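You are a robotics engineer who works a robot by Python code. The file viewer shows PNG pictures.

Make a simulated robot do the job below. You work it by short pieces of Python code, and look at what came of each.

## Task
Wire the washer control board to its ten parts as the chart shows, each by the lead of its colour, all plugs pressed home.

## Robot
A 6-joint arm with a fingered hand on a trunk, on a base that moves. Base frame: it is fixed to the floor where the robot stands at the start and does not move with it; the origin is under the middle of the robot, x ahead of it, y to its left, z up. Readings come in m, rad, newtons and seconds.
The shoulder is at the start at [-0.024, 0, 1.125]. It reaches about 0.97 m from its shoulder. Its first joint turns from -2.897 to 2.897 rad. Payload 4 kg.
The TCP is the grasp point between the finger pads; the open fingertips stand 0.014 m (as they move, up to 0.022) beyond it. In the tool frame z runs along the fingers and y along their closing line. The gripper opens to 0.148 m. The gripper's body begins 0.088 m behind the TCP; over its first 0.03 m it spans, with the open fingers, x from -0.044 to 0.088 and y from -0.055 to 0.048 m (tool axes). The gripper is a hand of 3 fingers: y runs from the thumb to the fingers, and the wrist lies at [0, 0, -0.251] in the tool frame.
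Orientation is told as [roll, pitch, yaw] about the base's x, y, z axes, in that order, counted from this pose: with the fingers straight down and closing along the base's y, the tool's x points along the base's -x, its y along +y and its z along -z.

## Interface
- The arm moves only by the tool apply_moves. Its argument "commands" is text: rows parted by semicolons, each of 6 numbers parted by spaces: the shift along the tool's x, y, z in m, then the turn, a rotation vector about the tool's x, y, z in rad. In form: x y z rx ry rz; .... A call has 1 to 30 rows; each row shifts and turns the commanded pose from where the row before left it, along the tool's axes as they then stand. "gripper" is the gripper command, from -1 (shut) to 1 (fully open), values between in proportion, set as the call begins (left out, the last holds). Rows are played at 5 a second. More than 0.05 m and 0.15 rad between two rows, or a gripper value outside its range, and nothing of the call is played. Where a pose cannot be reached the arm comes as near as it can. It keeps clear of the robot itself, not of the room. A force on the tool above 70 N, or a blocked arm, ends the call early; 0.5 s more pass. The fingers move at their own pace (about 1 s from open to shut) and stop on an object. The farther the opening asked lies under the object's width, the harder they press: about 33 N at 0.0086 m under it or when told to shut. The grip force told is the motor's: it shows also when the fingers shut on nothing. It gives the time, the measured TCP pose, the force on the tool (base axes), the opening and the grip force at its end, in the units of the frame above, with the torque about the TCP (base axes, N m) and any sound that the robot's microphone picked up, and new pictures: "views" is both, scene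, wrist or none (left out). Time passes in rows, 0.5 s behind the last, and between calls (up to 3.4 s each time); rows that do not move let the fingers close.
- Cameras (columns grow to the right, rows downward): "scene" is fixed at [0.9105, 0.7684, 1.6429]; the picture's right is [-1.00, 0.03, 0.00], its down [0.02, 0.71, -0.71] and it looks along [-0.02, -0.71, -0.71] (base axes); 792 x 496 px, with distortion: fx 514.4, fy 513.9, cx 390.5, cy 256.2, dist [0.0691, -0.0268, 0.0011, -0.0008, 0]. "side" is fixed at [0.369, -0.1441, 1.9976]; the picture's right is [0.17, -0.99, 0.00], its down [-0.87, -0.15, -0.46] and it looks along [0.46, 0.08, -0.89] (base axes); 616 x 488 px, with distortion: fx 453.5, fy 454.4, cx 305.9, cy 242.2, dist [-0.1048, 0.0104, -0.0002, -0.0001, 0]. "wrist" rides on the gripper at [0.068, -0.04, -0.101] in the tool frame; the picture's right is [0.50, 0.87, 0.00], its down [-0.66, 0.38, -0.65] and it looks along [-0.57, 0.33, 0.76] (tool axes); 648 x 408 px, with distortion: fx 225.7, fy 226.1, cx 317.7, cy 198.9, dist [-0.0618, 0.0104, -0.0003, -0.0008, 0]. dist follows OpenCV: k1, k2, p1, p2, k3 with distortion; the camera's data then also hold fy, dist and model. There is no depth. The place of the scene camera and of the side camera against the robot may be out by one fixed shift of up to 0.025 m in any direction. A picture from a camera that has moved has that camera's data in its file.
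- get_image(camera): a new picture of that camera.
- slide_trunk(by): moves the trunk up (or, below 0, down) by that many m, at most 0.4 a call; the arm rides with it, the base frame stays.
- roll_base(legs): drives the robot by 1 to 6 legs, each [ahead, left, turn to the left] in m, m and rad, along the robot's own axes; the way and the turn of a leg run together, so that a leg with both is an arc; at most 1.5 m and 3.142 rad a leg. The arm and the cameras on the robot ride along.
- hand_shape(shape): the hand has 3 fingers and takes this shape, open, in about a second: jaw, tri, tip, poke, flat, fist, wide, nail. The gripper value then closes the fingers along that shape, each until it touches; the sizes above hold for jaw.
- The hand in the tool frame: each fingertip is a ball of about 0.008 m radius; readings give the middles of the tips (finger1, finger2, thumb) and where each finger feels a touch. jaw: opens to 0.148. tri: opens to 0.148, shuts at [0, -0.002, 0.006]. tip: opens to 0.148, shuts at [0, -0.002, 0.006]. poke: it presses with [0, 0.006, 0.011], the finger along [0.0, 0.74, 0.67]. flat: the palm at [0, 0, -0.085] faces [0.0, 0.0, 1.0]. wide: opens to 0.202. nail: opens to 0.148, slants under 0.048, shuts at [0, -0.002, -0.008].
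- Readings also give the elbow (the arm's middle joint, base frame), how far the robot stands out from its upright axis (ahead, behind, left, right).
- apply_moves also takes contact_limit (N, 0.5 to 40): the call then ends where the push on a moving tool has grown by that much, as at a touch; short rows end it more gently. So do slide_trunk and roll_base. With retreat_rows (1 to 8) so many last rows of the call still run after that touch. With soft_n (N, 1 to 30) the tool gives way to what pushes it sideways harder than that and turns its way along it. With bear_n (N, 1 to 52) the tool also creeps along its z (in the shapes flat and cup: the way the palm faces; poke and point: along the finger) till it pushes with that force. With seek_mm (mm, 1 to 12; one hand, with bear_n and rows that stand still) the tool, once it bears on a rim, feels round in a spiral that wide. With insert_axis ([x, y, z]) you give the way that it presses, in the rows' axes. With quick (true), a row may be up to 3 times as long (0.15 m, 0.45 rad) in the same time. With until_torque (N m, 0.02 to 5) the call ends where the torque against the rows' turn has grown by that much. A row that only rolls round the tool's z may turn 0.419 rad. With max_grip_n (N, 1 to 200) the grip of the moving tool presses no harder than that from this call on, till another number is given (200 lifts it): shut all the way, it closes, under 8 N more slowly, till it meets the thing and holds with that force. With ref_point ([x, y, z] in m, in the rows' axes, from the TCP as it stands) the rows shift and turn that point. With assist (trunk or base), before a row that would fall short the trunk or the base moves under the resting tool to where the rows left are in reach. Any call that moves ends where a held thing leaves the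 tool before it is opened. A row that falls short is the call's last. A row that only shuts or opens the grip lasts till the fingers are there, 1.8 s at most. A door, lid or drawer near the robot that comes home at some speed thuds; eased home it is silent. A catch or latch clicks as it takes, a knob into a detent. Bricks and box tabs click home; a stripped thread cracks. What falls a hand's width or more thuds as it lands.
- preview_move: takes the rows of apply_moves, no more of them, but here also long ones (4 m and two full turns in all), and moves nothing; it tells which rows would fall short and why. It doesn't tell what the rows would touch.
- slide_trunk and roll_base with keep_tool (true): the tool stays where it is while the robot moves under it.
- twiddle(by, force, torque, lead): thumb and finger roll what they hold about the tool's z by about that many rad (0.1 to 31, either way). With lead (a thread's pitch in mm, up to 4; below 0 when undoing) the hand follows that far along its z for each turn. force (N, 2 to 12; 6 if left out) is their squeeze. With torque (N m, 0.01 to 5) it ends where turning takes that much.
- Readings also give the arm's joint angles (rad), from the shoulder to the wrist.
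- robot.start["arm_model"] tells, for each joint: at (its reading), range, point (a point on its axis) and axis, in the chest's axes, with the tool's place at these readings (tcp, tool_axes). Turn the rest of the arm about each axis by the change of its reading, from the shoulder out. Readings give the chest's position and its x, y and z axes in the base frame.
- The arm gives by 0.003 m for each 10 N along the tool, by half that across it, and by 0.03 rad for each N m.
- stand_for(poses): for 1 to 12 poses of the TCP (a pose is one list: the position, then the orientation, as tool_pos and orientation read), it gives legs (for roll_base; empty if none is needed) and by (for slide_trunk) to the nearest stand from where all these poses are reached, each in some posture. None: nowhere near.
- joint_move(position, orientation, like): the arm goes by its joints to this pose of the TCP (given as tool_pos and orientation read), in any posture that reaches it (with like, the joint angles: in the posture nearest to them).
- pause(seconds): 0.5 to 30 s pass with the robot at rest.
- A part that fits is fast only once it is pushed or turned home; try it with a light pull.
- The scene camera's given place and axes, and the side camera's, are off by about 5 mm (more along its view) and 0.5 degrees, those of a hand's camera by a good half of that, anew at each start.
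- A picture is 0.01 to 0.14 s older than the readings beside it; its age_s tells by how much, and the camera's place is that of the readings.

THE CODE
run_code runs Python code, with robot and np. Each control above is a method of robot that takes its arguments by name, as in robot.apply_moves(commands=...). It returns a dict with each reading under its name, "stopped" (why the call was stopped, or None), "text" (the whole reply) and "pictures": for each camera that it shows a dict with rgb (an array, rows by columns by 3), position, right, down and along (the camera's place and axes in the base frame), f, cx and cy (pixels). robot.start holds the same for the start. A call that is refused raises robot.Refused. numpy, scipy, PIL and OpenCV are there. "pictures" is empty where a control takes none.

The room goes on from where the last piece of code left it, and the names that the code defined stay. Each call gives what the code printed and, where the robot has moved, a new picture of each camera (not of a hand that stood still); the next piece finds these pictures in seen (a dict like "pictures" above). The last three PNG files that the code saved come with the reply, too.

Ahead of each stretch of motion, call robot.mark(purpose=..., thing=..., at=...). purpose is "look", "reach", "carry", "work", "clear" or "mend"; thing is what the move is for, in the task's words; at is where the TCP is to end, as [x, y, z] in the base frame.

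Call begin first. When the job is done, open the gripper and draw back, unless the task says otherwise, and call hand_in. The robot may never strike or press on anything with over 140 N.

Request:
begin()

```text
The code runs in /workdir/runs/start0.
time_s: 0.0
tool_pos: [0.3081, -0.1566, 1.0983]
orientation: [-0.001, 0.0, 0.0]
wrist_force: [-0.7, 1.0, 0.1]
moment: [-0.02, 0.0, -0.02]
finger_gap: 0.1479
grip_force: 0.0
shape: jaw
fingertips: [[0.0705, 0.0407, 0.0061], [-0.0714, 0.0407, 0.0061], [-0.0006, -0.0816, 0.006]]
joint angles: [0.482, -0.079, 0.0, 2.082, 0.072, 1.019, -2.087]
elbow: [0.0308, -0.0058, 1.4982]
trunk travel left (down, up): [-0.275, 0.042]
robot x, y, heading: [0.002, 0.0, 0.001]
stands out: [0.39, 0.278, 0.362, 0.26]
chest position: [-0.054, -0.0012, 1.1292]
chest axes: [[0.9912, 0.0, -0.1322], [0.0, 1.0, 0.0], [0.1322, 0.0, 0.9912]]
at 0 s; pictures: scene, wrist, side
```

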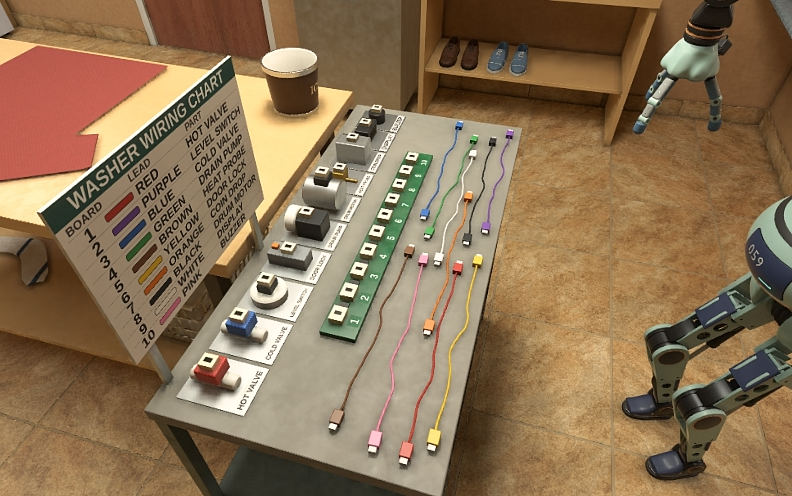

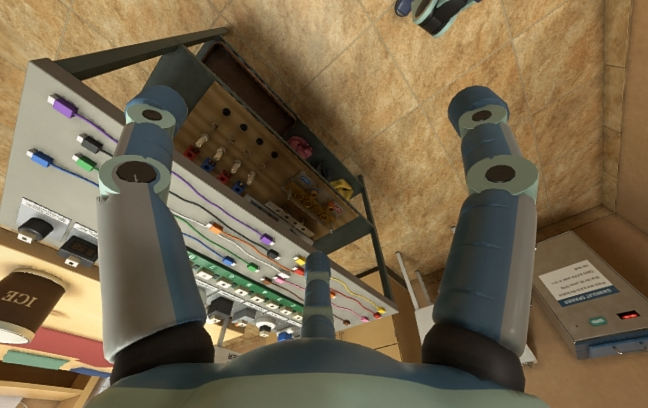

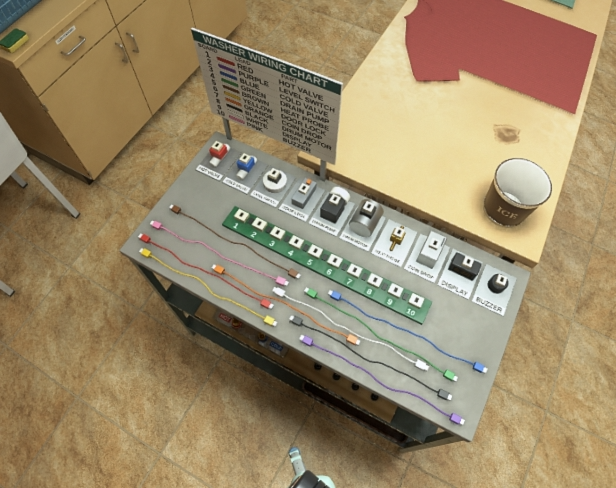

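```python
import numpy as np, cv2, json
from PIL import Image
print({k:(v if k not in('pictures',) else None) for k,v in robot.start.items()})
for c,p in robot.start['pictures'].items():
    print(c,{k:v for k,v in p.items() if k!='rgb'}, p['rgb'].shape)
def crop(p,x0,y0,x1,y1,s,name):
    im=p['rgb'] if isinstance(p,dict) else p
    a=cv2.resize(np.ascontiguousarray(im[y0:y1,x0:x1]),None,fx=s,fy=s,interpolation=cv2.INTER_CUBIC)
    Image.fromarray(a).save(name)
P=robot.start['pictures']
crop(P['scene'],20,40,300,380,4,'a.png')
crop(P['scene'],160,90,540,480,3,'b.png')
crop(P['side'],110,120,540,450,3,'c.png')
```

```text
{'stopped': None, 'text': 'time_s: 0.0\ntool_pos: [0.3081, -0.1566, 1.0983]\norientation: [-0.001, 0.0, 0.0]\nwrist_force: [-0.7, 1.0, 0.1]\nmoment: [-0.02, 0.0, -0.02]\nfinger_gap: 0.1479\ngrip_force: 0.0\nshape: jaw\nfingertips: [[0.0705, 0.0407, 0.0061], [-0.0714, 0.0407, 0.0061], [-0.0006, -0.0816, 0.006]]\njoint angles: [0.482, -0.079, 0.0, 2.082, 0.072, 1.019, -2.087]\nelbow: [0.0308, -0.0058, 1.4982]\ntrunk travel left (down, up): [-0.275, 0.042]\nrobot x, y, heading: [0.002, 0.0, 0.001]\nstands out: [0.39, 0.278, 0.362, 0.26]\nchest position: [-0.054, -0.0012, 1.1292]\nchest axes: [[0.9912, 0.0, -0.1322], [0.0, 1.0, 0.0], [0.1322, 0.0, 0.9912]]', 'time_s': 0.0, 'tool_pos': [0.3081, -0.1566, 1.0983], 'orientation': [-0.001, 0.0, 0.0], 'wrist_force': [-0.7, 1.0, 0.1], 'moment': [-0.02, 0.0, -0.02], 'finger_gap': 0.1479, 'grip_force': 0.0, 'shape': 'jaw', 'fingertips': [[0.0705, 0.0407, 0.0061], [-0.0714, 0.0407, 0.0061], [-0.0006, -0.0816, 0.006]], 'joint angles': [0.482, -0.079, 0.0, 2.082, 0.072, 1.019, -2.087], 'elbow': [0.0308, -0.0058, 1.4982], 'trunk travel left (down, up)': [-0.275, 0.042], 'robot x, y, heading': [0.002, 0.0, 0.001], 'stands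 out': [0.39, 0.278, 0.362, 0.26], 'chest position': [-0.054, -0.0012, 1.1292], 'chest axes': [[0.9912, 0.0, -0.1322], [0.0, 1.0, 0.0], [0.1322, 0.0, 0.9912]], 'pictures': None, 'arm_model': {'at': [0.48206, -0.07802, 0.0, 2.08288, 0.07173, 1.02014, -2.08689], 'range': [[-2.86234, 2.86234], [-1.46608, 2.05949], [0.0, 0.0], [0.03491, 2.56563], [-2.86234, 2.86234], [-2.00713, 2.00713], [-3.00197, 3.00197]], 'point': [[0.03, 0.0, -0.1675], [0.03, 0.0, 0.0], [0.0223, 0.0041, 0.112], [0.0378, -0.0041, 0.3762], [0.1408, -0.058, 0.3642], [0.3297, -0.1568, 0.2654], [0.339, -0.1569, 0.196]], 'axis': [[0.0, 0.0, -1.0], [0.4636, 0.886, 0.0], [0.0, 0.0, 0.0], [0.4636, 0.886, 0.0], [0.8039, -0.4206, -0.4206], [0.4892, 0.8698, 0.0651], [0.1322, -0.0002, -0.9912]], 'slides': [False, False, False, False, False, False, False], 'tcp': [0.3629, -0.1569, 0.0169], 'tool_axes': [[-0.9912, 0.0001, -0.1322], [0.0001, 1.0, -0.0002], [0.1322, -0.0002, -0.9912]]}}
scene {'position': array([0.9105, 0.7684, 1.6429]), 'right': array([-0.9995,  0.0318,  0.    ]), 'down': array([ 0.0225,  0.7077, -0.7062]), 'along': array([-0.0224, -0.7058, -0.708 ]), 'f': 514.4, 'cx': 390.5, 'cy': 256.2, 'fy': 513.9, 'dist': array([ 0.0691, -0.0268,  0.0011, -0.0008,  0.    ]), 'model': 'radial', 'age_s': 0.114} (496, 792, 3)
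wrist {'position': array([ 0.2401, -0.195 ,  1.1997]), 'right': array([-0.4999,  0.8661, -0.0014]), 'down': array([0.6556, 0.3795, 0.6529]), 'along': array([ 0.5659,  0.3255, -0.7575]), 'f': 225.7, 'cx': 317.7, 'cy': 198.9, 'fy': 226.1, 'dist': array([-0.0618,  0.0104, -0.0003, -0.0008,  0.    ]), 'model': 'radial', 'age_s': 0.116} (408, 648, 3)
side {'position': array([ 0.369 , -0.1441,  1.9976]), 'right': array([ 0.1667, -0.986 ,  0.    ]), 'down': array([-0.8745, -0.1479, -0.4619]), 'along': array([ 0.4554,  0.077 , -0.8869]), 'f': 453.5, 'cx': 305.9, 'cy': 242.2, 'fy': 454.4, 'dist': array([-1.048e-01,  1.040e-02, -2.000e-04, -1.000e-04,  0.000e+00]), 'model': 'radial', 'age_s': 0.131} (488, 616, 3)
at 0 s; pictures: a.png, b.png, c.png
```

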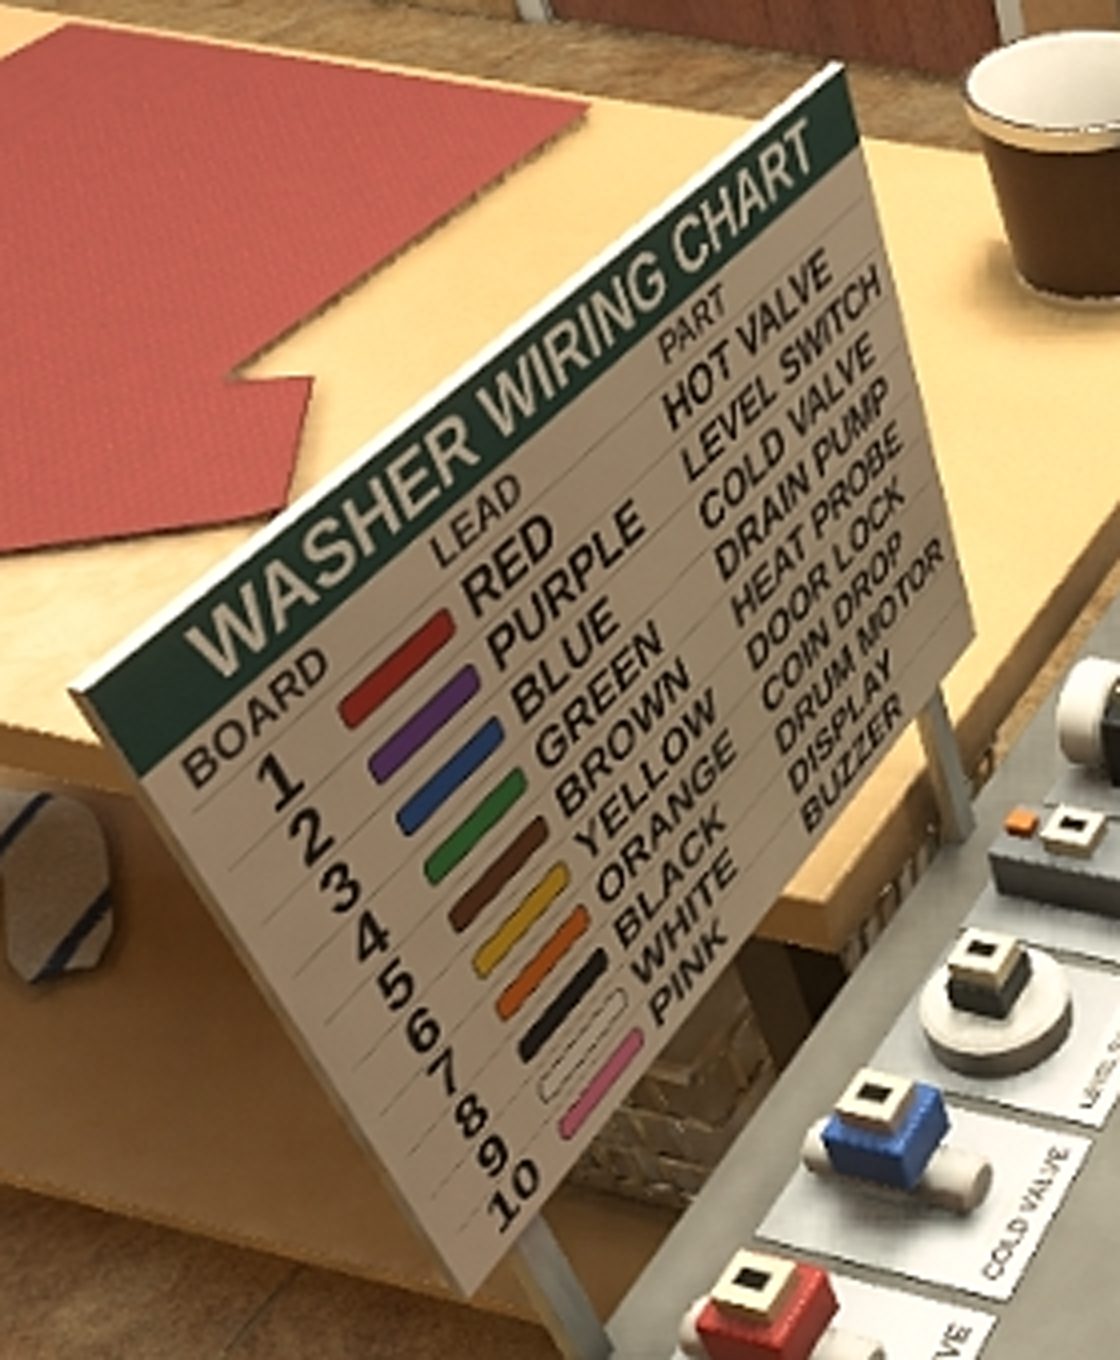

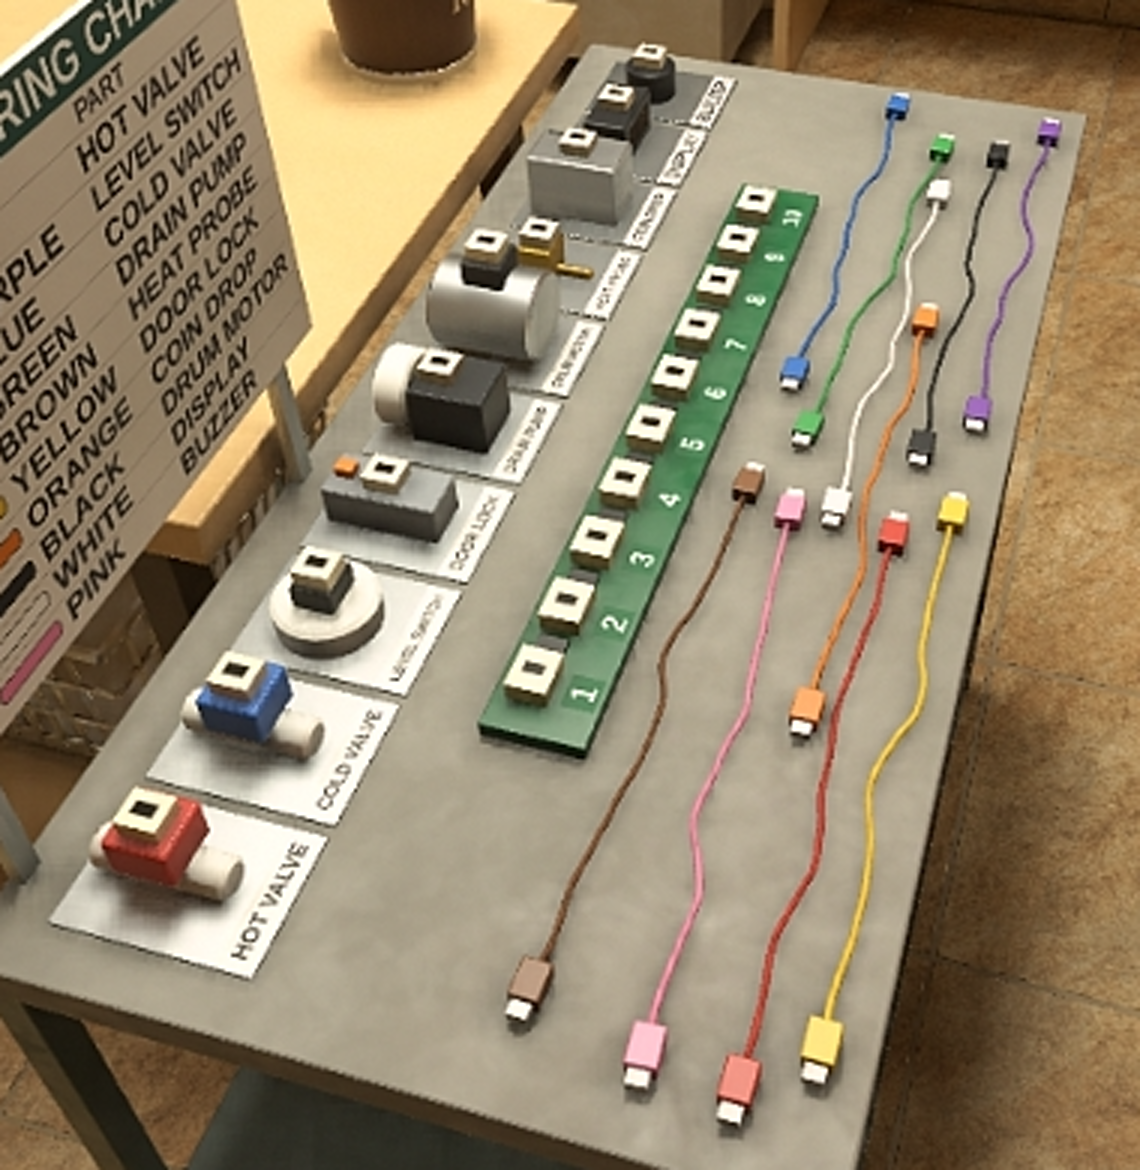

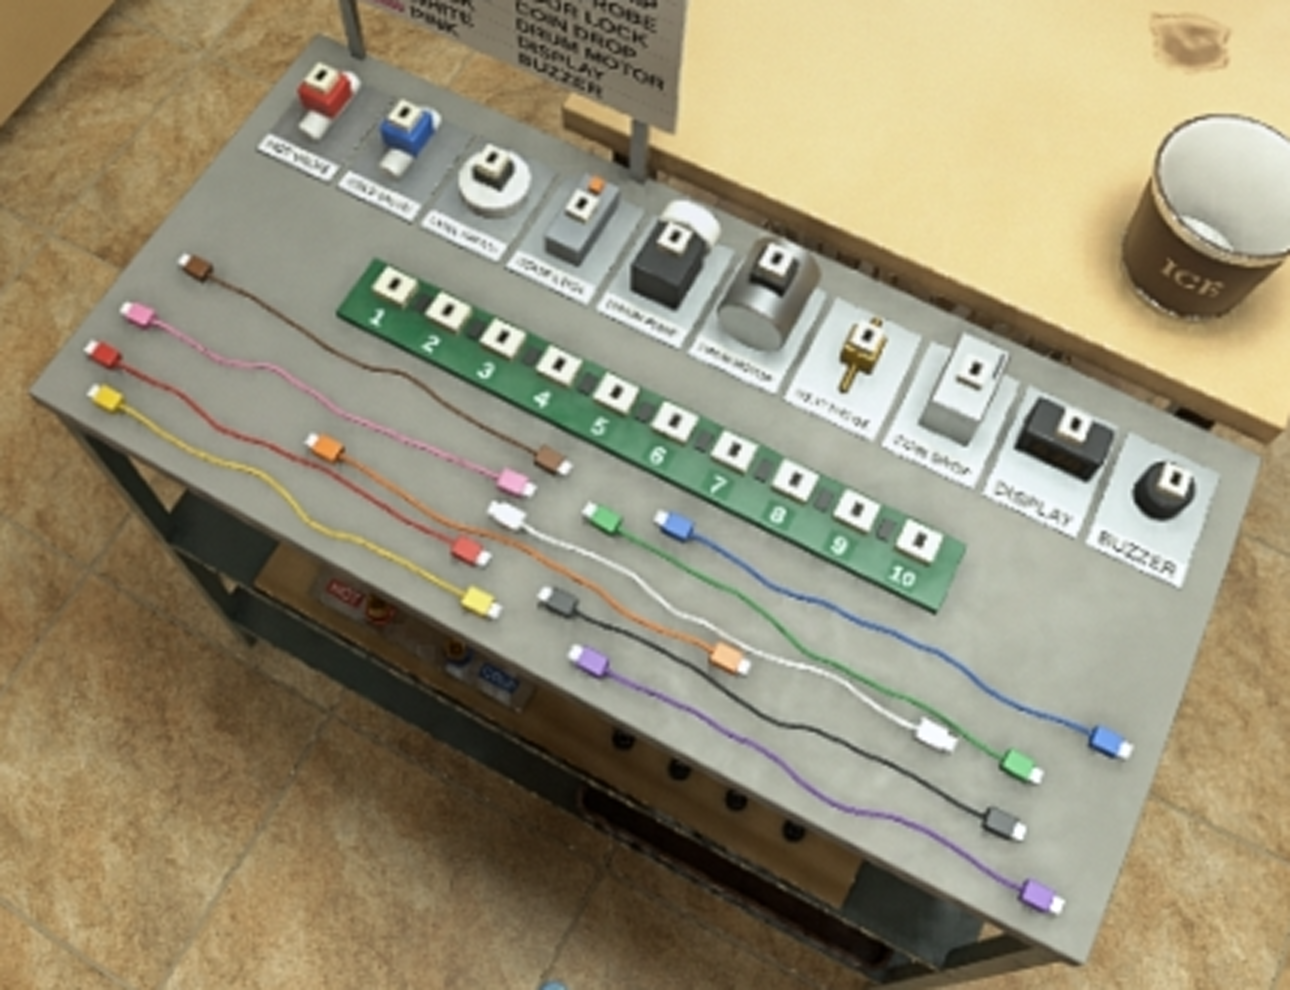

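```python
import time
def avg(cam,n=8):
    ps=[robot.get_image(camera=cam) for _ in range(n)]
    ps=[p['pictures'][cam] if 'pictures' in p else p for p in ps]
    q=dict(ps[-1]); q['rgb']=np.mean([p['rgb'].astype(float) for p in ps],0).round().astype(np.uint8)
    return q
t=time.time()
r=robot.get_image(camera='scene'); print(r.keys(), r.get('time_s'))
S0=avg('scene'); D0=avg('side'); W0=avg('wrist'); print(time.time()-t)
def K(p): return np.array([[p['f'],0,p['cx']],[0,p['fy'],p['cy']],[0,0,1.]])
def RR(p): return np.array([p['right'],p['down'],p['along']],float)
def ray(p,uv):
    n=cv2.undistortPointsIter(np.array(uv,float).reshape(1,1,2),K(p),np.array(p['dist'],float),None,None,(3,50,1e-9)).ravel()
    d=RR(p).T@np.array([n[0],n[1],1]); return np.array(p['position'],float),d/np.linalg.norm(d)
def proj(p,X):
    X=np.atleast_2d(np.array(X,float)); c=(X-p['position'])@RR(p).T
    uv,_=cv2.projectPoints(c.reshape(-1,1,3),np.zeros(3),np.zeros(3),K(p),np.array(p['dist'],float))
    return uv.reshape(-1,2)
def onz(p,uv,z):
    o,d=ray(p,uv); return o+d*(z-o[2])/d[2]
def tri(*obs):
    A=np.zeros((3,3));b=np.zeros(3);rs=[ray(p,uv) for p,uv in obs]
    for o,d in rs:
        M=np.eye(3)-np.outer(d,d);A+=M;b+=M@o
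    X=np.linalg.solve(A,b)
    return X,[np.linalg.norm(np.cross(X-o,d)) for o,d in rs]
def gcrop(p,x0,y0,x1,y1,s,name,step=10,pts=None):
    im=p['rgb'] if isinstance(p,dict) else p
    a=cv2.resize(np.ascontiguousarray(im[y0:y1,x0:x1]),None,fx=s,fy=s,interpolation=cv2.INTER_CUBIC)
    for x in range((x0//step+1)*step,x1,step):
        X=int((x-x0+.5)*s); cv2.line(a,(X,0),(X,8),(255,255,0),1); cv2.putText(a,str(x),(X-12,20),0,.35,(255,255,0),1)
    for y in range((y0//step+1)*step,y1,step):
        Y=int((y-y0+.5)*s); cv2.line(a,(0,Y),(8,Y),(255,255,0),1); cv2.putText(a,str(y),(10,Y+4),0,.35,(255,255,0),1)
    if pts is not None:
        for u,v in pts:
            cv2.drawMarker(a,(int((u-x0+.5)*s),int((v-y0+.5)*s)),(0,255,255),cv2.MARKER_CROSS,9,1)
    if name: Image.fromarray(a).save(name)
    return a
gcrop(S0,170,280,470,480,5,'a.png')
gcrop(S0,250,95,530,300,5,'b.png')
gcrop(D0,190,130,380,300,7,'c.png')
```

```text
dict_keys(['stopped', 'text', 'taken', 'pictures']) None
20.213043928146362
at 0 s; pictures: a.png, b.png, c.png
```

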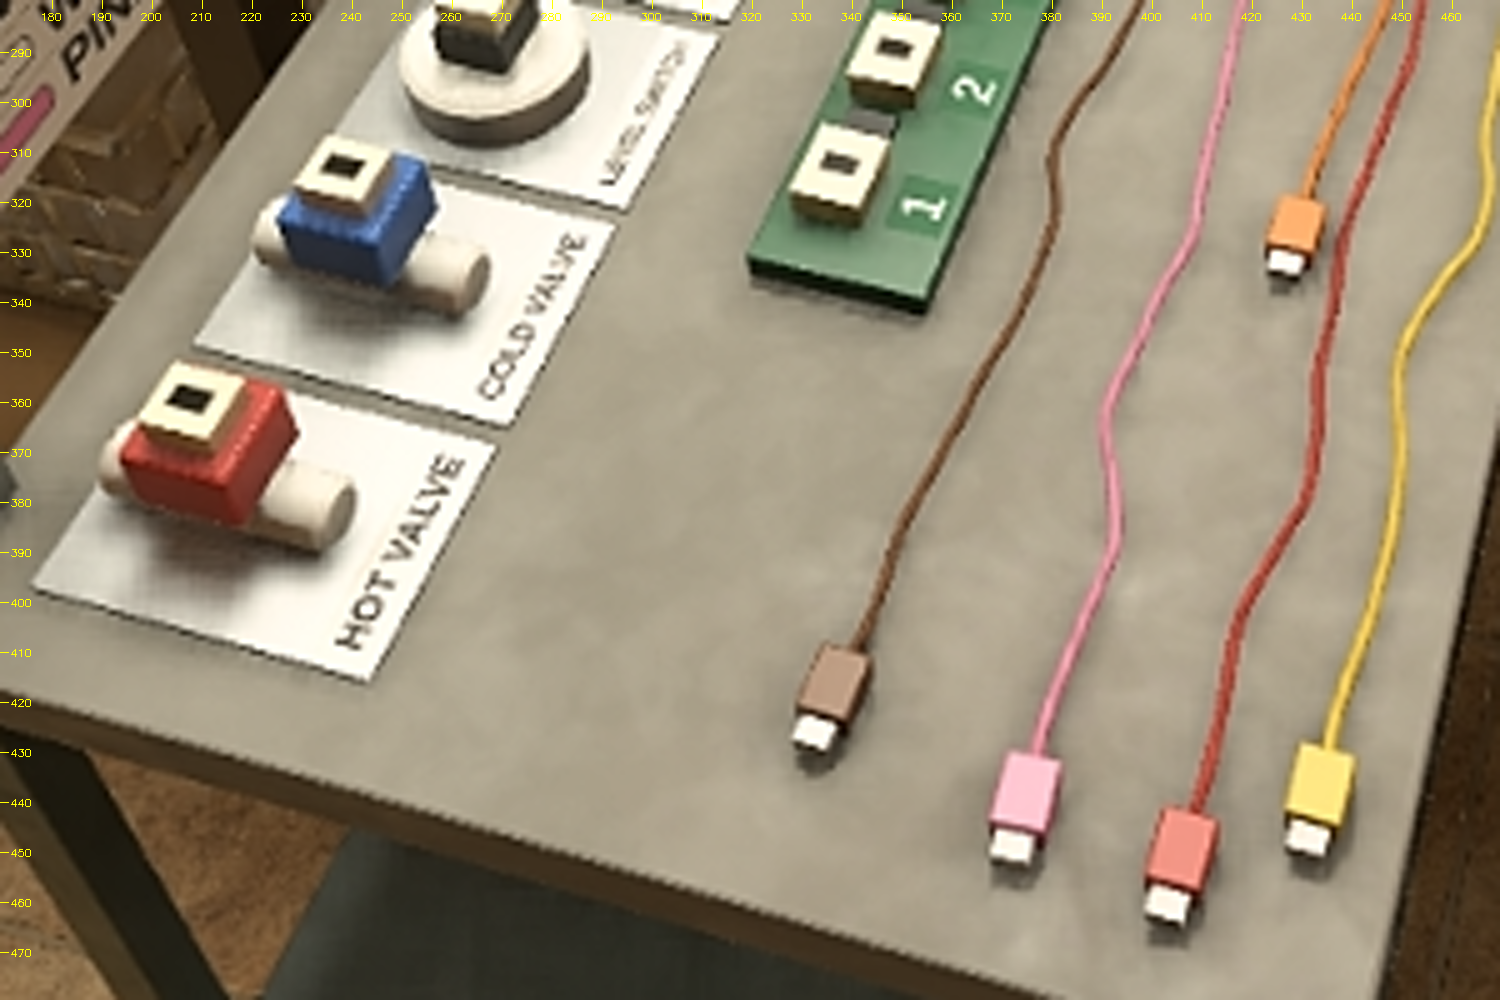

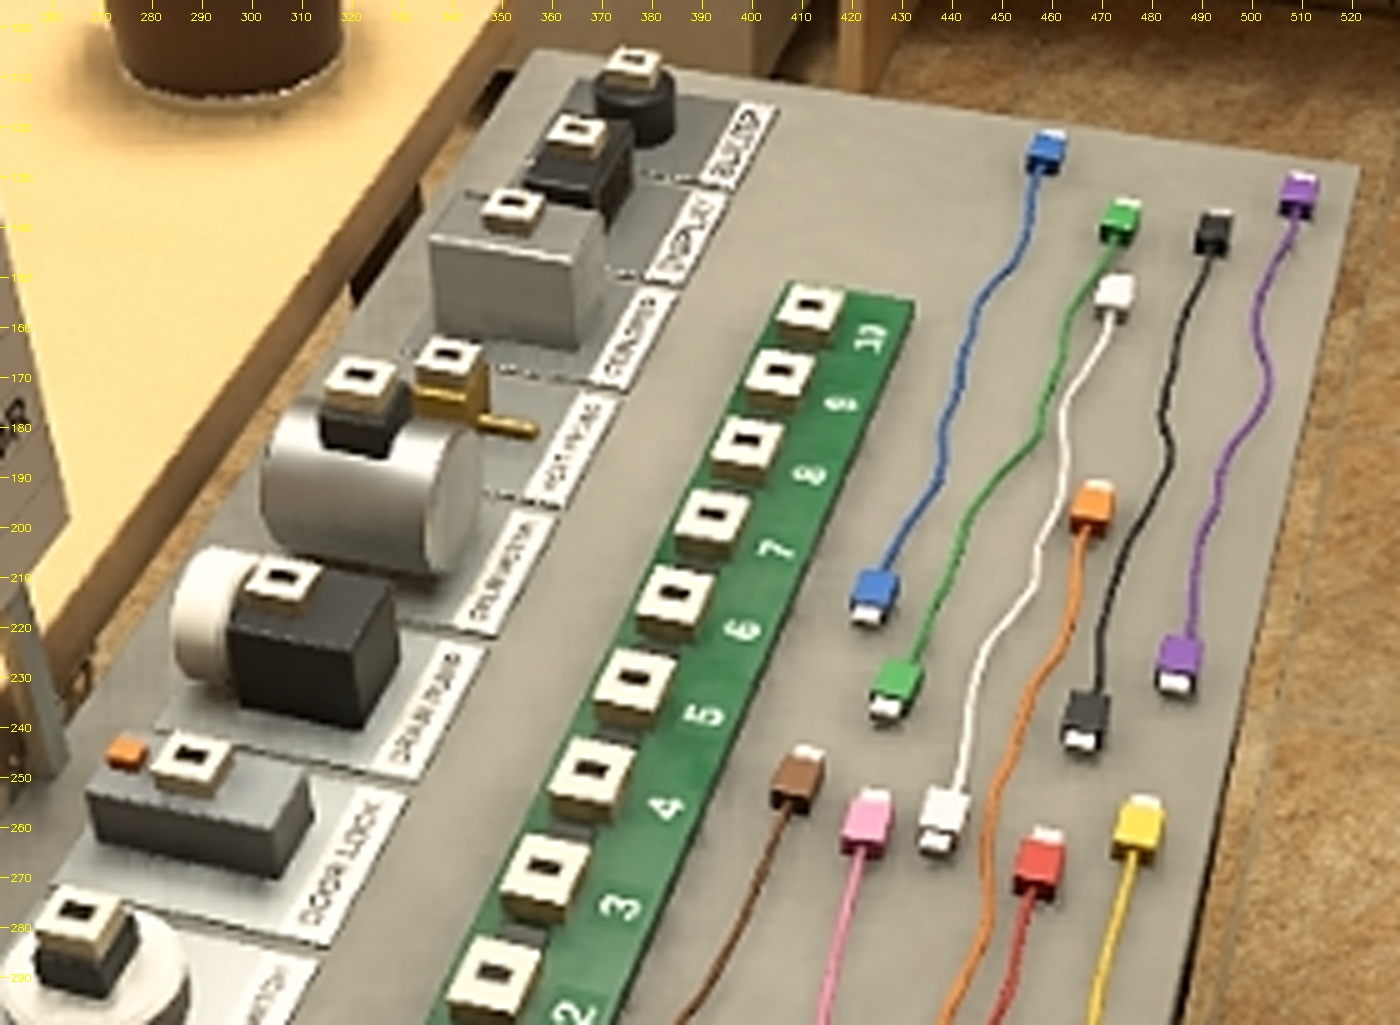

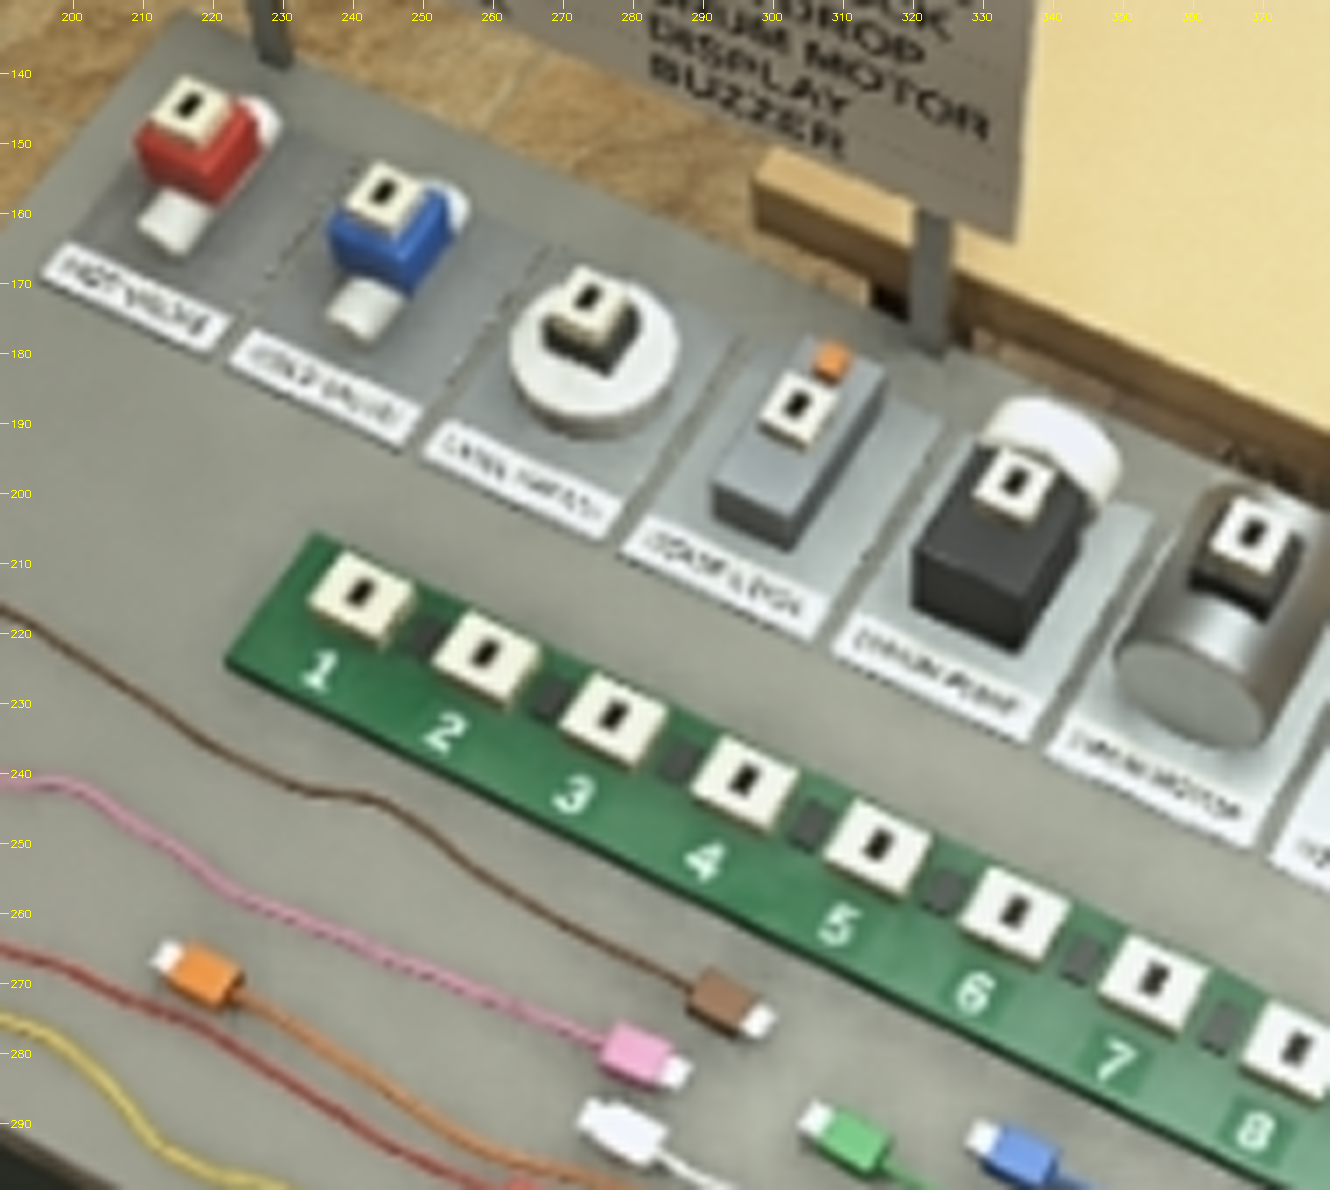

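```python
def darkc(p,uv,r=3):
    g=p['rgb'].astype(float).mean(2); u,v=uv
    for _ in range(4):
        ui,vi=int(round(u)),int(round(v)); w=g[vi-r:vi+r+1,ui-r:ui+r+1]
        yy,xx=np.mgrid[vi-r:vi+r+1,ui-r:ui+r+1]
        m=np.clip(190-w,0,None)*(((xx-u)**2+((yy-v)*(1.0))**2)<=(r+.3)**2)
        u=(m*xx).sum()/m.sum(); v=(m*yy).sum()/m.sum()
    return np.array([u,v])
def ca(X,Y,x0,y0,s): return (x0+X/s-.5,y0+Y/s-.5)
sb=[ca(840,163,170,280,5)]+[ca(x,y,250,95,5) for x,y in[(494,973),(545,868),(591,770),(633,678),(675,594),(712,516),(747,441),(779,370),(811,304)]]
db=[ca(x,y,110,120,3) for x,y in[(395,284),(448,310),(503,336),(559,363),(616,391),(674,420),(734,449),(795,479),(857,509),(920,540)]]
sp=[ca(188,398,170,280,5),ca(343,167,170,280,5)]+[ca(x,y,250,95,5) for x,y in[(77,911),(192,754),(282,577),(360,373),(449,355),(513,203),(576,129),(633,60)]]
dp=[ca(x,y,110,120,3) for x,y in[(321,76),(404,112),(492,158),(581,203),(676,236),(777,259),(868,335),(975,369),(1075,425),(1176,480)]]
SB=[darkc(S0,q,3 if i<4 else 2) for i,q in enumerate(sb)];DB=[darkc(D0,q,3) for q in db]
SP=[darkc(S0,q,3 if i<3 else 2) for i,q in enumerate(sp)];DP=[darkc(D0,q,2) for q in dp]
np.set_printoptions(precision=4,suppress=True,linewidth=160)
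B3=[];P3=[]
for a,b,a0,b0 in zip(SB,DB,sb,db):
    X,e=tri((S0,a),(D0,b));B3.append(X);print('B',X,np.round(e,4),a-a0,b-b0)
for a,b,a0,b0 in zip(SP,DP,sp,dp):
    X,e=tri((S0,a),(D0,b));P3.append(X);print('P',X,np.round(e,4),a-a0,b-b0)
B3=np.array(B3);P3=np.array(P3)
print(np.diff(B3,axis=0),np.linalg.norm(np.diff(B3,axis=0),axis=1))
gcrop(D0,350,220,540,450,6,'a.png')
gcrop(D0,115,190,350,350,6,'b.png')
gcrop(W0,0,40,420,400,3,'c.png',step=20)
```

```text
B [0.9949 0.1527 0.8824] [0.0046 0.0046] [-0.0536  0.071 ] [-0.1182  0.0414]
B [0.9756 0.0958 0.8825] [0.0044 0.0044] [ 0.1547 -0.0018] [0.05   0.0454]
B [0.9563 0.0389 0.8824] [0.0042 0.0042] [ 0.0353 -0.1952] [0.0355 0.2609]
B [ 0.9372 -0.018   0.882 ] [0.0036 0.0036] [-0.0647 -0.1901] [0.0549 0.451 ]
B [ 0.918  -0.075   0.8819] [0.0033 0.0033] [0.1717 0.0085] [0.1851 0.4346]
B [ 0.8985 -0.132   0.8819] [0.0031 0.0031] [-0.0913 -0.1828] [0.3648 0.3155]
B [ 0.879  -0.1888  0.8819] [0.0032 0.0032] [ 0.2189 -0.3213] [0.2901 0.2751]
B [ 0.8599 -0.2459  0.8818] [0.0027 0.0027] [ 0.0831 -0.2408] [0.2096 0.1564]
B [ 0.8408 -0.3031  0.8816] [0.0023 0.0023] [0.1439 0.016 ] [0.1859 0.1963]
B [ 0.8217 -0.3603  0.8811] [0.0017 0.0017] [-0.2516  0.1496] [0.0866 0.1055]
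P [1.2002 0.2738 0.921 ] [0.005 0.005] [-0.0513  0.0231] [ 0.0378 -0.2601]
P [1.1672 0.1788 0.9214] [0.0049 0.0049] [-0.0441 -0.0882] [0.1948 0.1431]
P [1.1348 0.0838 0.9115] [0.0045 0.0045] [ 0.0167 -0.0107] [ 0.0317 -0.1074]
P [ 1.1021 -0.011   0.9026] [0.0044 0.0044] [0.1072 0.2801] [0.2704 0.1762]
P [ 1.0705 -0.1063  0.9184] [0.0033 0.0033] [-0.0109 -0.2621] [-0.2332  0.1848]
P [ 1.0382 -0.2013  0.9563] [0.003 0.003] [0.0982 0.2821] [-0.0596 -0.1362]
P [ 1.0054 -0.2962  0.9   ] [0.0031 0.0031] [ 0.2117 -0.1213] [-0.0708  0.2186]
P [ 0.9742 -0.3918  0.9256] [0.0018 0.0018] [-0.1862 -0.2813] [0.2053 0.0212]
P [ 0.9422 -0.4871  0.9114] [0.0015 0.0015] [-0.0964 -0.2407] [ 0.2327 -0.3336]
P [ 0.9086 -0.5821  0.8991] [0.0015 0.0015] [ 0.5005 -0.1578] [-0.016  -0.2369]
[[-0.0194 -0.0568  0.0002]
 [-0.0192 -0.0569 -0.0001]
 [-0.0191 -0.0569 -0.0004]
 [-0.0193 -0.057  -0.0001]
 [-0.0195 -0.0569  0.    ]
 [-0.0195 -0.0569 -0.0001]
 [-0.0191 -0.057  -0.    ]
 [-0.0191 -0.0572 -0.0003]
 [-0.0191 -0.0572 -0.0005]] [0.06   0.0601 0.0601 0.0601 0.0602 0.0601 0.0602 0.0603 0.0603]
at 0 s; pictures: a.png, b.png, c.png
```

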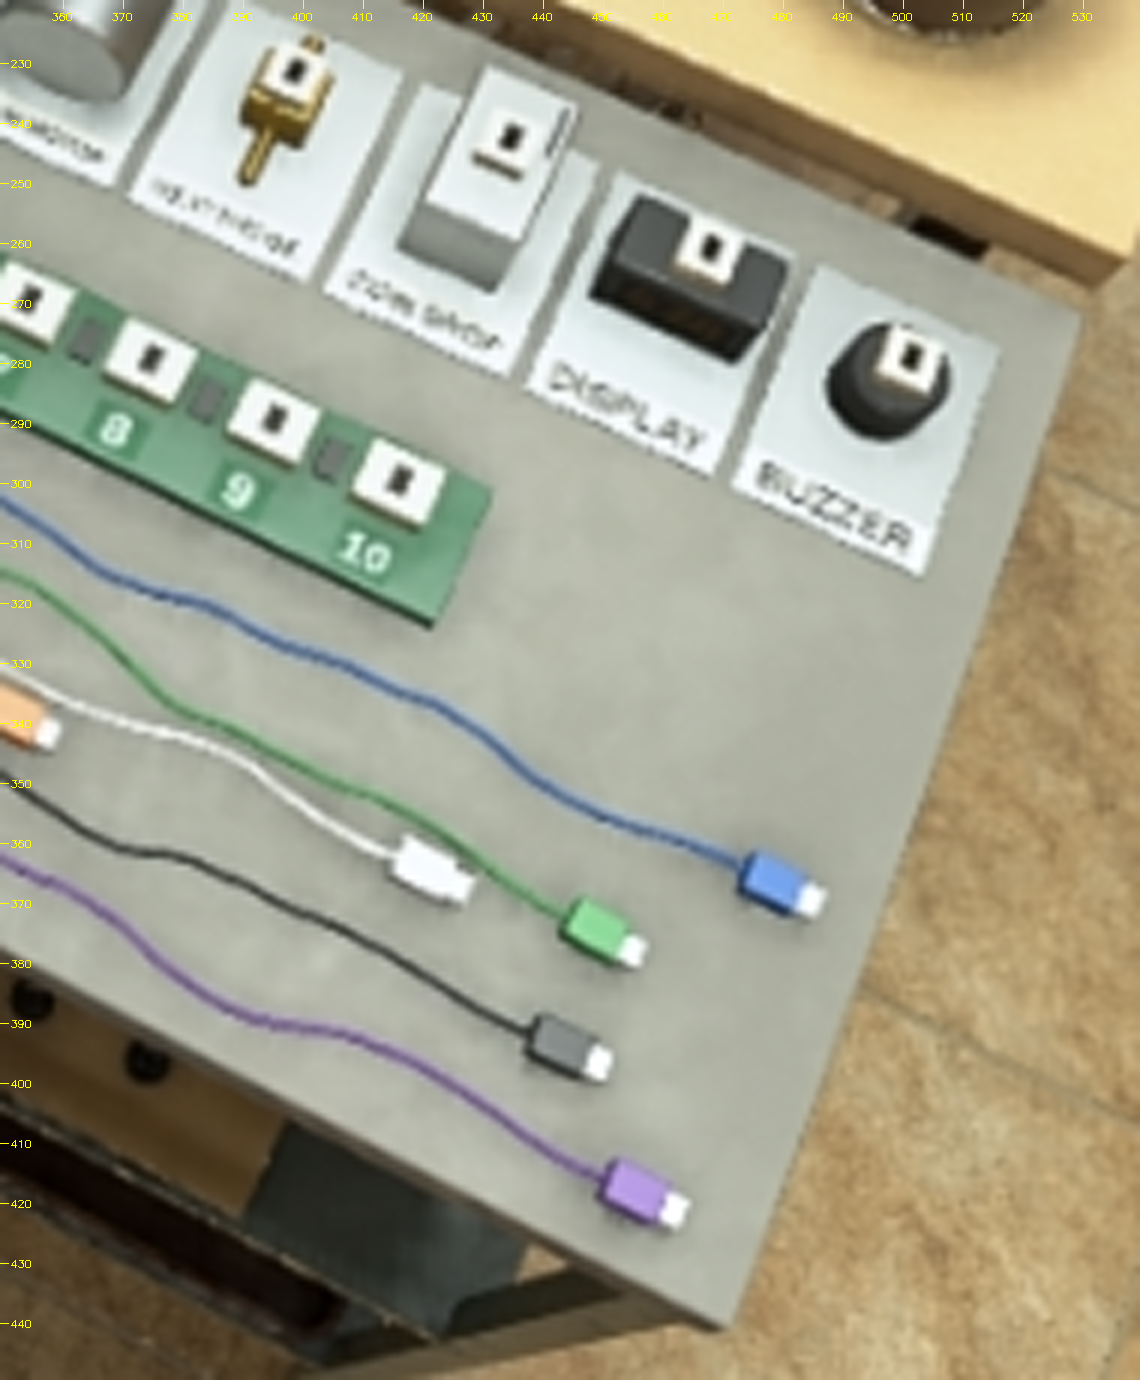

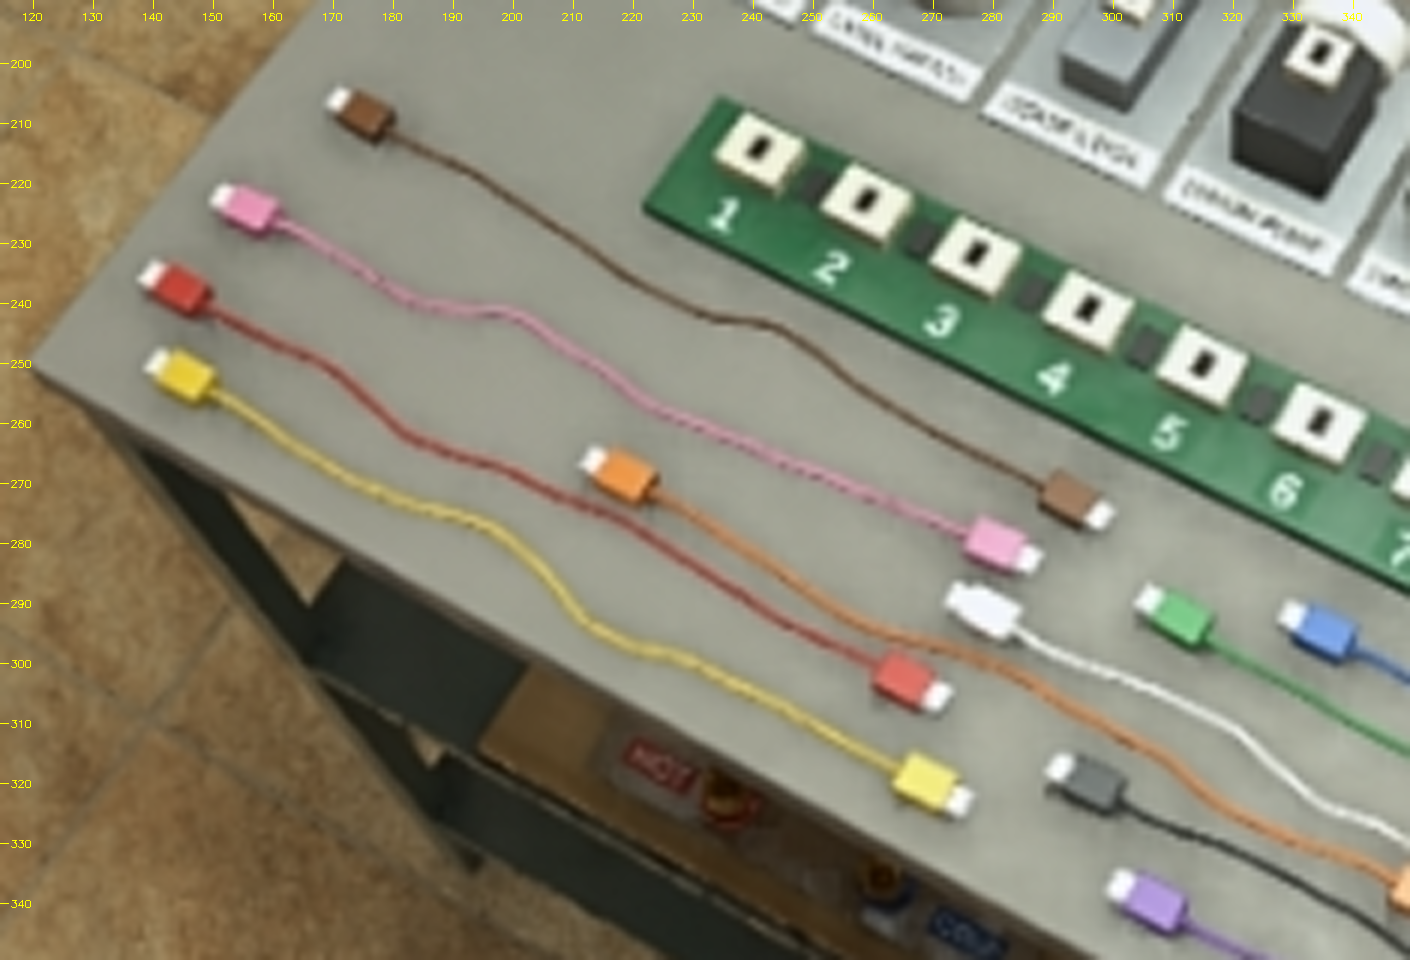

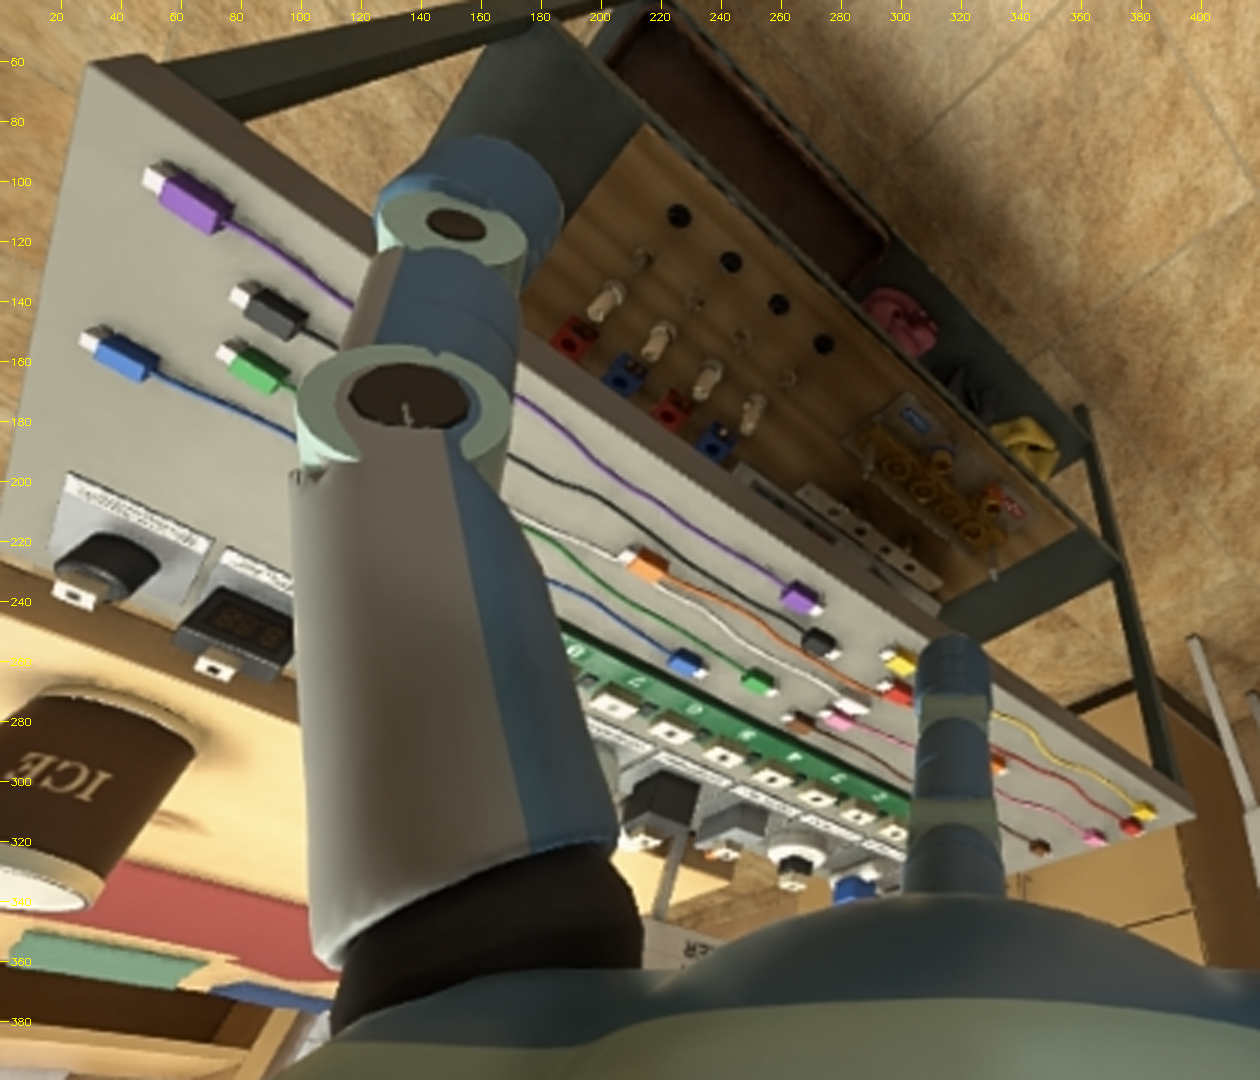

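```python
from scipy.optimize import least_squares
from scipy.spatial.transform import Rotation as Rot
def adj(p,x):
    q=dict(p);R=Rot.from_rotvec(x[3:6]).as_matrix()
    q['position']=p['position']+x[:3]
    for k in('right','down','along'): q[k]=R@p[k]
    return q
# cart frame: a (depth, away from robot), l (left), z
Bl=(4.5-np.arange(10))*0.06; Pl=(4.5-np.arange(10))*0.1
def c2w(cp,X):
    X=np.array(X,float);c,s=np.cos(cp[2]),np.sin(cp[2]);Y=X.copy()
    Y[...,0]=cp[0]+c*X[...,0]-s*X[...,1];Y[...,1]=cp[1]+s*X[...,0]+c*X[...,1];return Y
def w2c(cp,X):
    X=np.array(X,float);c,s=np.cos(cp[2]),np.sin(cp[2]);Y=X.copy()
    Y[...,0]=c*(X[...,0]-cp[0])+s*(X[...,1]-cp[1]);Y[...,1]=-s*(X[...,0]-cp[0])+c*(X[...,1]-cp[1]);return Y
def model(x):
    Bc=np.c_[np.zeros(10),Bl,np.full(10,x[3])]; Pc=np.c_[np.full(10,x[4]),Pl+x[5],x[6:16]]
    return Bc,Pc
def res(x):
    Bc,Pc=model(x);X=c2w(x[:3],np.r_[Bc,Pc])
    s=adj(S0,x[16:22]);d=adj(D0,x[22:28])
    return np.r_[(proj(s,X)-np.r_[SB,SP]).ravel()/.15,(proj(d,X)-np.r_[DB,DP]).ravel()/.15,x[16:19]/.005,x[19:22]/.008,x[22:25]/.005,x[25:28]/.008]
x0=np.r_[.908,-.104,-.326,.882,.155,0,P3[:,2],np.zeros(12)]
o=least_squares(res,x0);x=o.x;print(x,np.sqrt(np.mean(o.fun[:80]**2))*.15)
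CP=x[:3].copy();S0a=adj(S0,x[16:22]);D0a=adj(D0,x[22:28]);Bc,Pc=model(x)
def T(a,b):
    X,e=tri((S0a,a),(D0a,b));return w2c(CP,X),round(e[0],4)
sa=lambda x,y:ca(x,y,170,280,5); sbb=lambda x,y:ca(x,y,250,95,5); da=lambda x,y:ca(x,y,350,220,6); dbb=lambda x,y:ca(x,y,115,190,6)
print('corner FR',T(sbb(1358,166),da(725,1325)));print('corner BR',T(sbb(533,49),da(1082,318)))
print('board corner',T(sa(928,298),dbb(645,203)), T(sbb(915,301),da(435,620)))
print('plate corner',T(sa(369,681),ca(42,277,190,130,7)))
plug_px={ # scene (top centre), side (top centre)
'brownL':(sa(835,675),dbb(366,112)),'pinkL':(sa(1026,785),dbb(250,210)),'redL':(sa(1183,843),dbb(180,287)),'yellowL':(sa(1320,777),dbb(185,375)),
'orangeL':(sa(1297,221),dbb(626,475)),'brownR':(sbb(799,773),dbb(1067,496)),'pinkR':(sbb(868,818),dbb(997,543)),'redR':(sbb(1040,857),dbb(905,680)),'yellowR':(sbb(1139,822),dbb(925,781)),
'whiteL':(sbb(944,804),dbb(990,610)),'greenL':(sbb(897,677),dbb(1183,617)),'blueL':(sbb(875,587),dbb(1326,632)),'blackL':(sbb(1086,708),dbb(1094,782)),'purpleL':(sbb(1179,652),dbb(1156,901)),
'orangeR':(sbb(1094,503),ca(727,657,110,120,3)),'whiteR':(sbb(1115,290),da(425,866)),'greenR':(sbb(1121,216),da(596,930)),'blueR':(sbb(1047,147),da(774,881)),'blackR':(sbb(1214,227),da(562,1044)),'purpleR':(sbb(1300,190),da(637,1190))}
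for k,(a,b) in plug_px.items(): print(k,T(a,b))
```

```text
[ 0.9107 -0.102  -0.3256  0.8889  0.1524  0.      0.9316  0.931   0.921   0.9118  0.9281  0.9656  0.9097  0.9361  0.9225  0.9099  0.0015  0.0005 -0.0015
 -0.0065 -0.0106 -0.0046 -0.0015 -0.0005  0.0015 -0.0006 -0.0025  0.0073] 0.09693667510579719
corner FR (array([-0.2543, -0.5263,  0.8614]), np.float64(0.0009))
corner BR (array([ 0.2419, -0.5276,  0.8621]), np.float64(0.0016))
board corner (array([-0.0466,  0.3083,  0.8738]), np.float64(0.001)) (array([-0.0463, -0.3087,  0.8751]), np.float64(0.0004))
plate corner (array([0.0802, 0.4946, 0.8642]), np.float64(0.0008))
brownL (array([-0.069 ,  0.4573,  0.8756]), np.float64(0.0003))
pinkL (array([-0.1399,  0.4748,  0.8745]), np.float64(0.0011))
redL (array([-0.1908,  0.4787,  0.8745]), np.float64(0.0003))
yellowL (array([-0.2266,  0.447 ,  0.8753]), np.float64(0.0006))
orangeL (array([-0.1686,  0.2371,  0.8735]), np.float64(0.0001))
brownR (array([-0.0818,  0.0555,  0.876 ]), np.float64(0.0002))
pinkR (array([-0.1163,  0.0721,  0.8742]), np.float64(0.0001))
redR (array([-0.1911,  0.0749,  0.8741]), np.float64(0.0008))
yellowR (array([-0.2267,  0.0436,  0.8745]), np.float64(0.0006))
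whiteL (array([-0.1461,  0.058 ,  0.877 ]), np.float64(0.0004))
greenL (array([-0.1074, -0.0178,  0.8744]), np.float64(0.0002))
blueL (array([-0.083 , -0.0764,  0.8738]), np.float64(0.0004))
blackL (array([-0.1922, -0.0203,  0.8746]), np.float64(0.0004))
purpleL (array([-0.2252, -0.0686,  0.8744]), np.float64(0.0004))
orangeR (array([-0.1685, -0.1665,  0.8734]), np.float64(0.0001))
whiteR (array([-0.1461, -0.3458,  0.8753]), np.float64(0.0002))
greenR (array([-0.1365, -0.4196,  0.874 ]), np.float64(0.0006))
blueR (array([-0.0831, -0.4793,  0.8745]), np.float64(0.0002))
blackR (array([-0.1863, -0.4242,  0.8727]), np.float64(0.0001))
purpleR (array([-0.226 , -0.4725,  0.8735]), np.float64(0.0001))
at 0 s; pictures: none, as the robot has not moved
```

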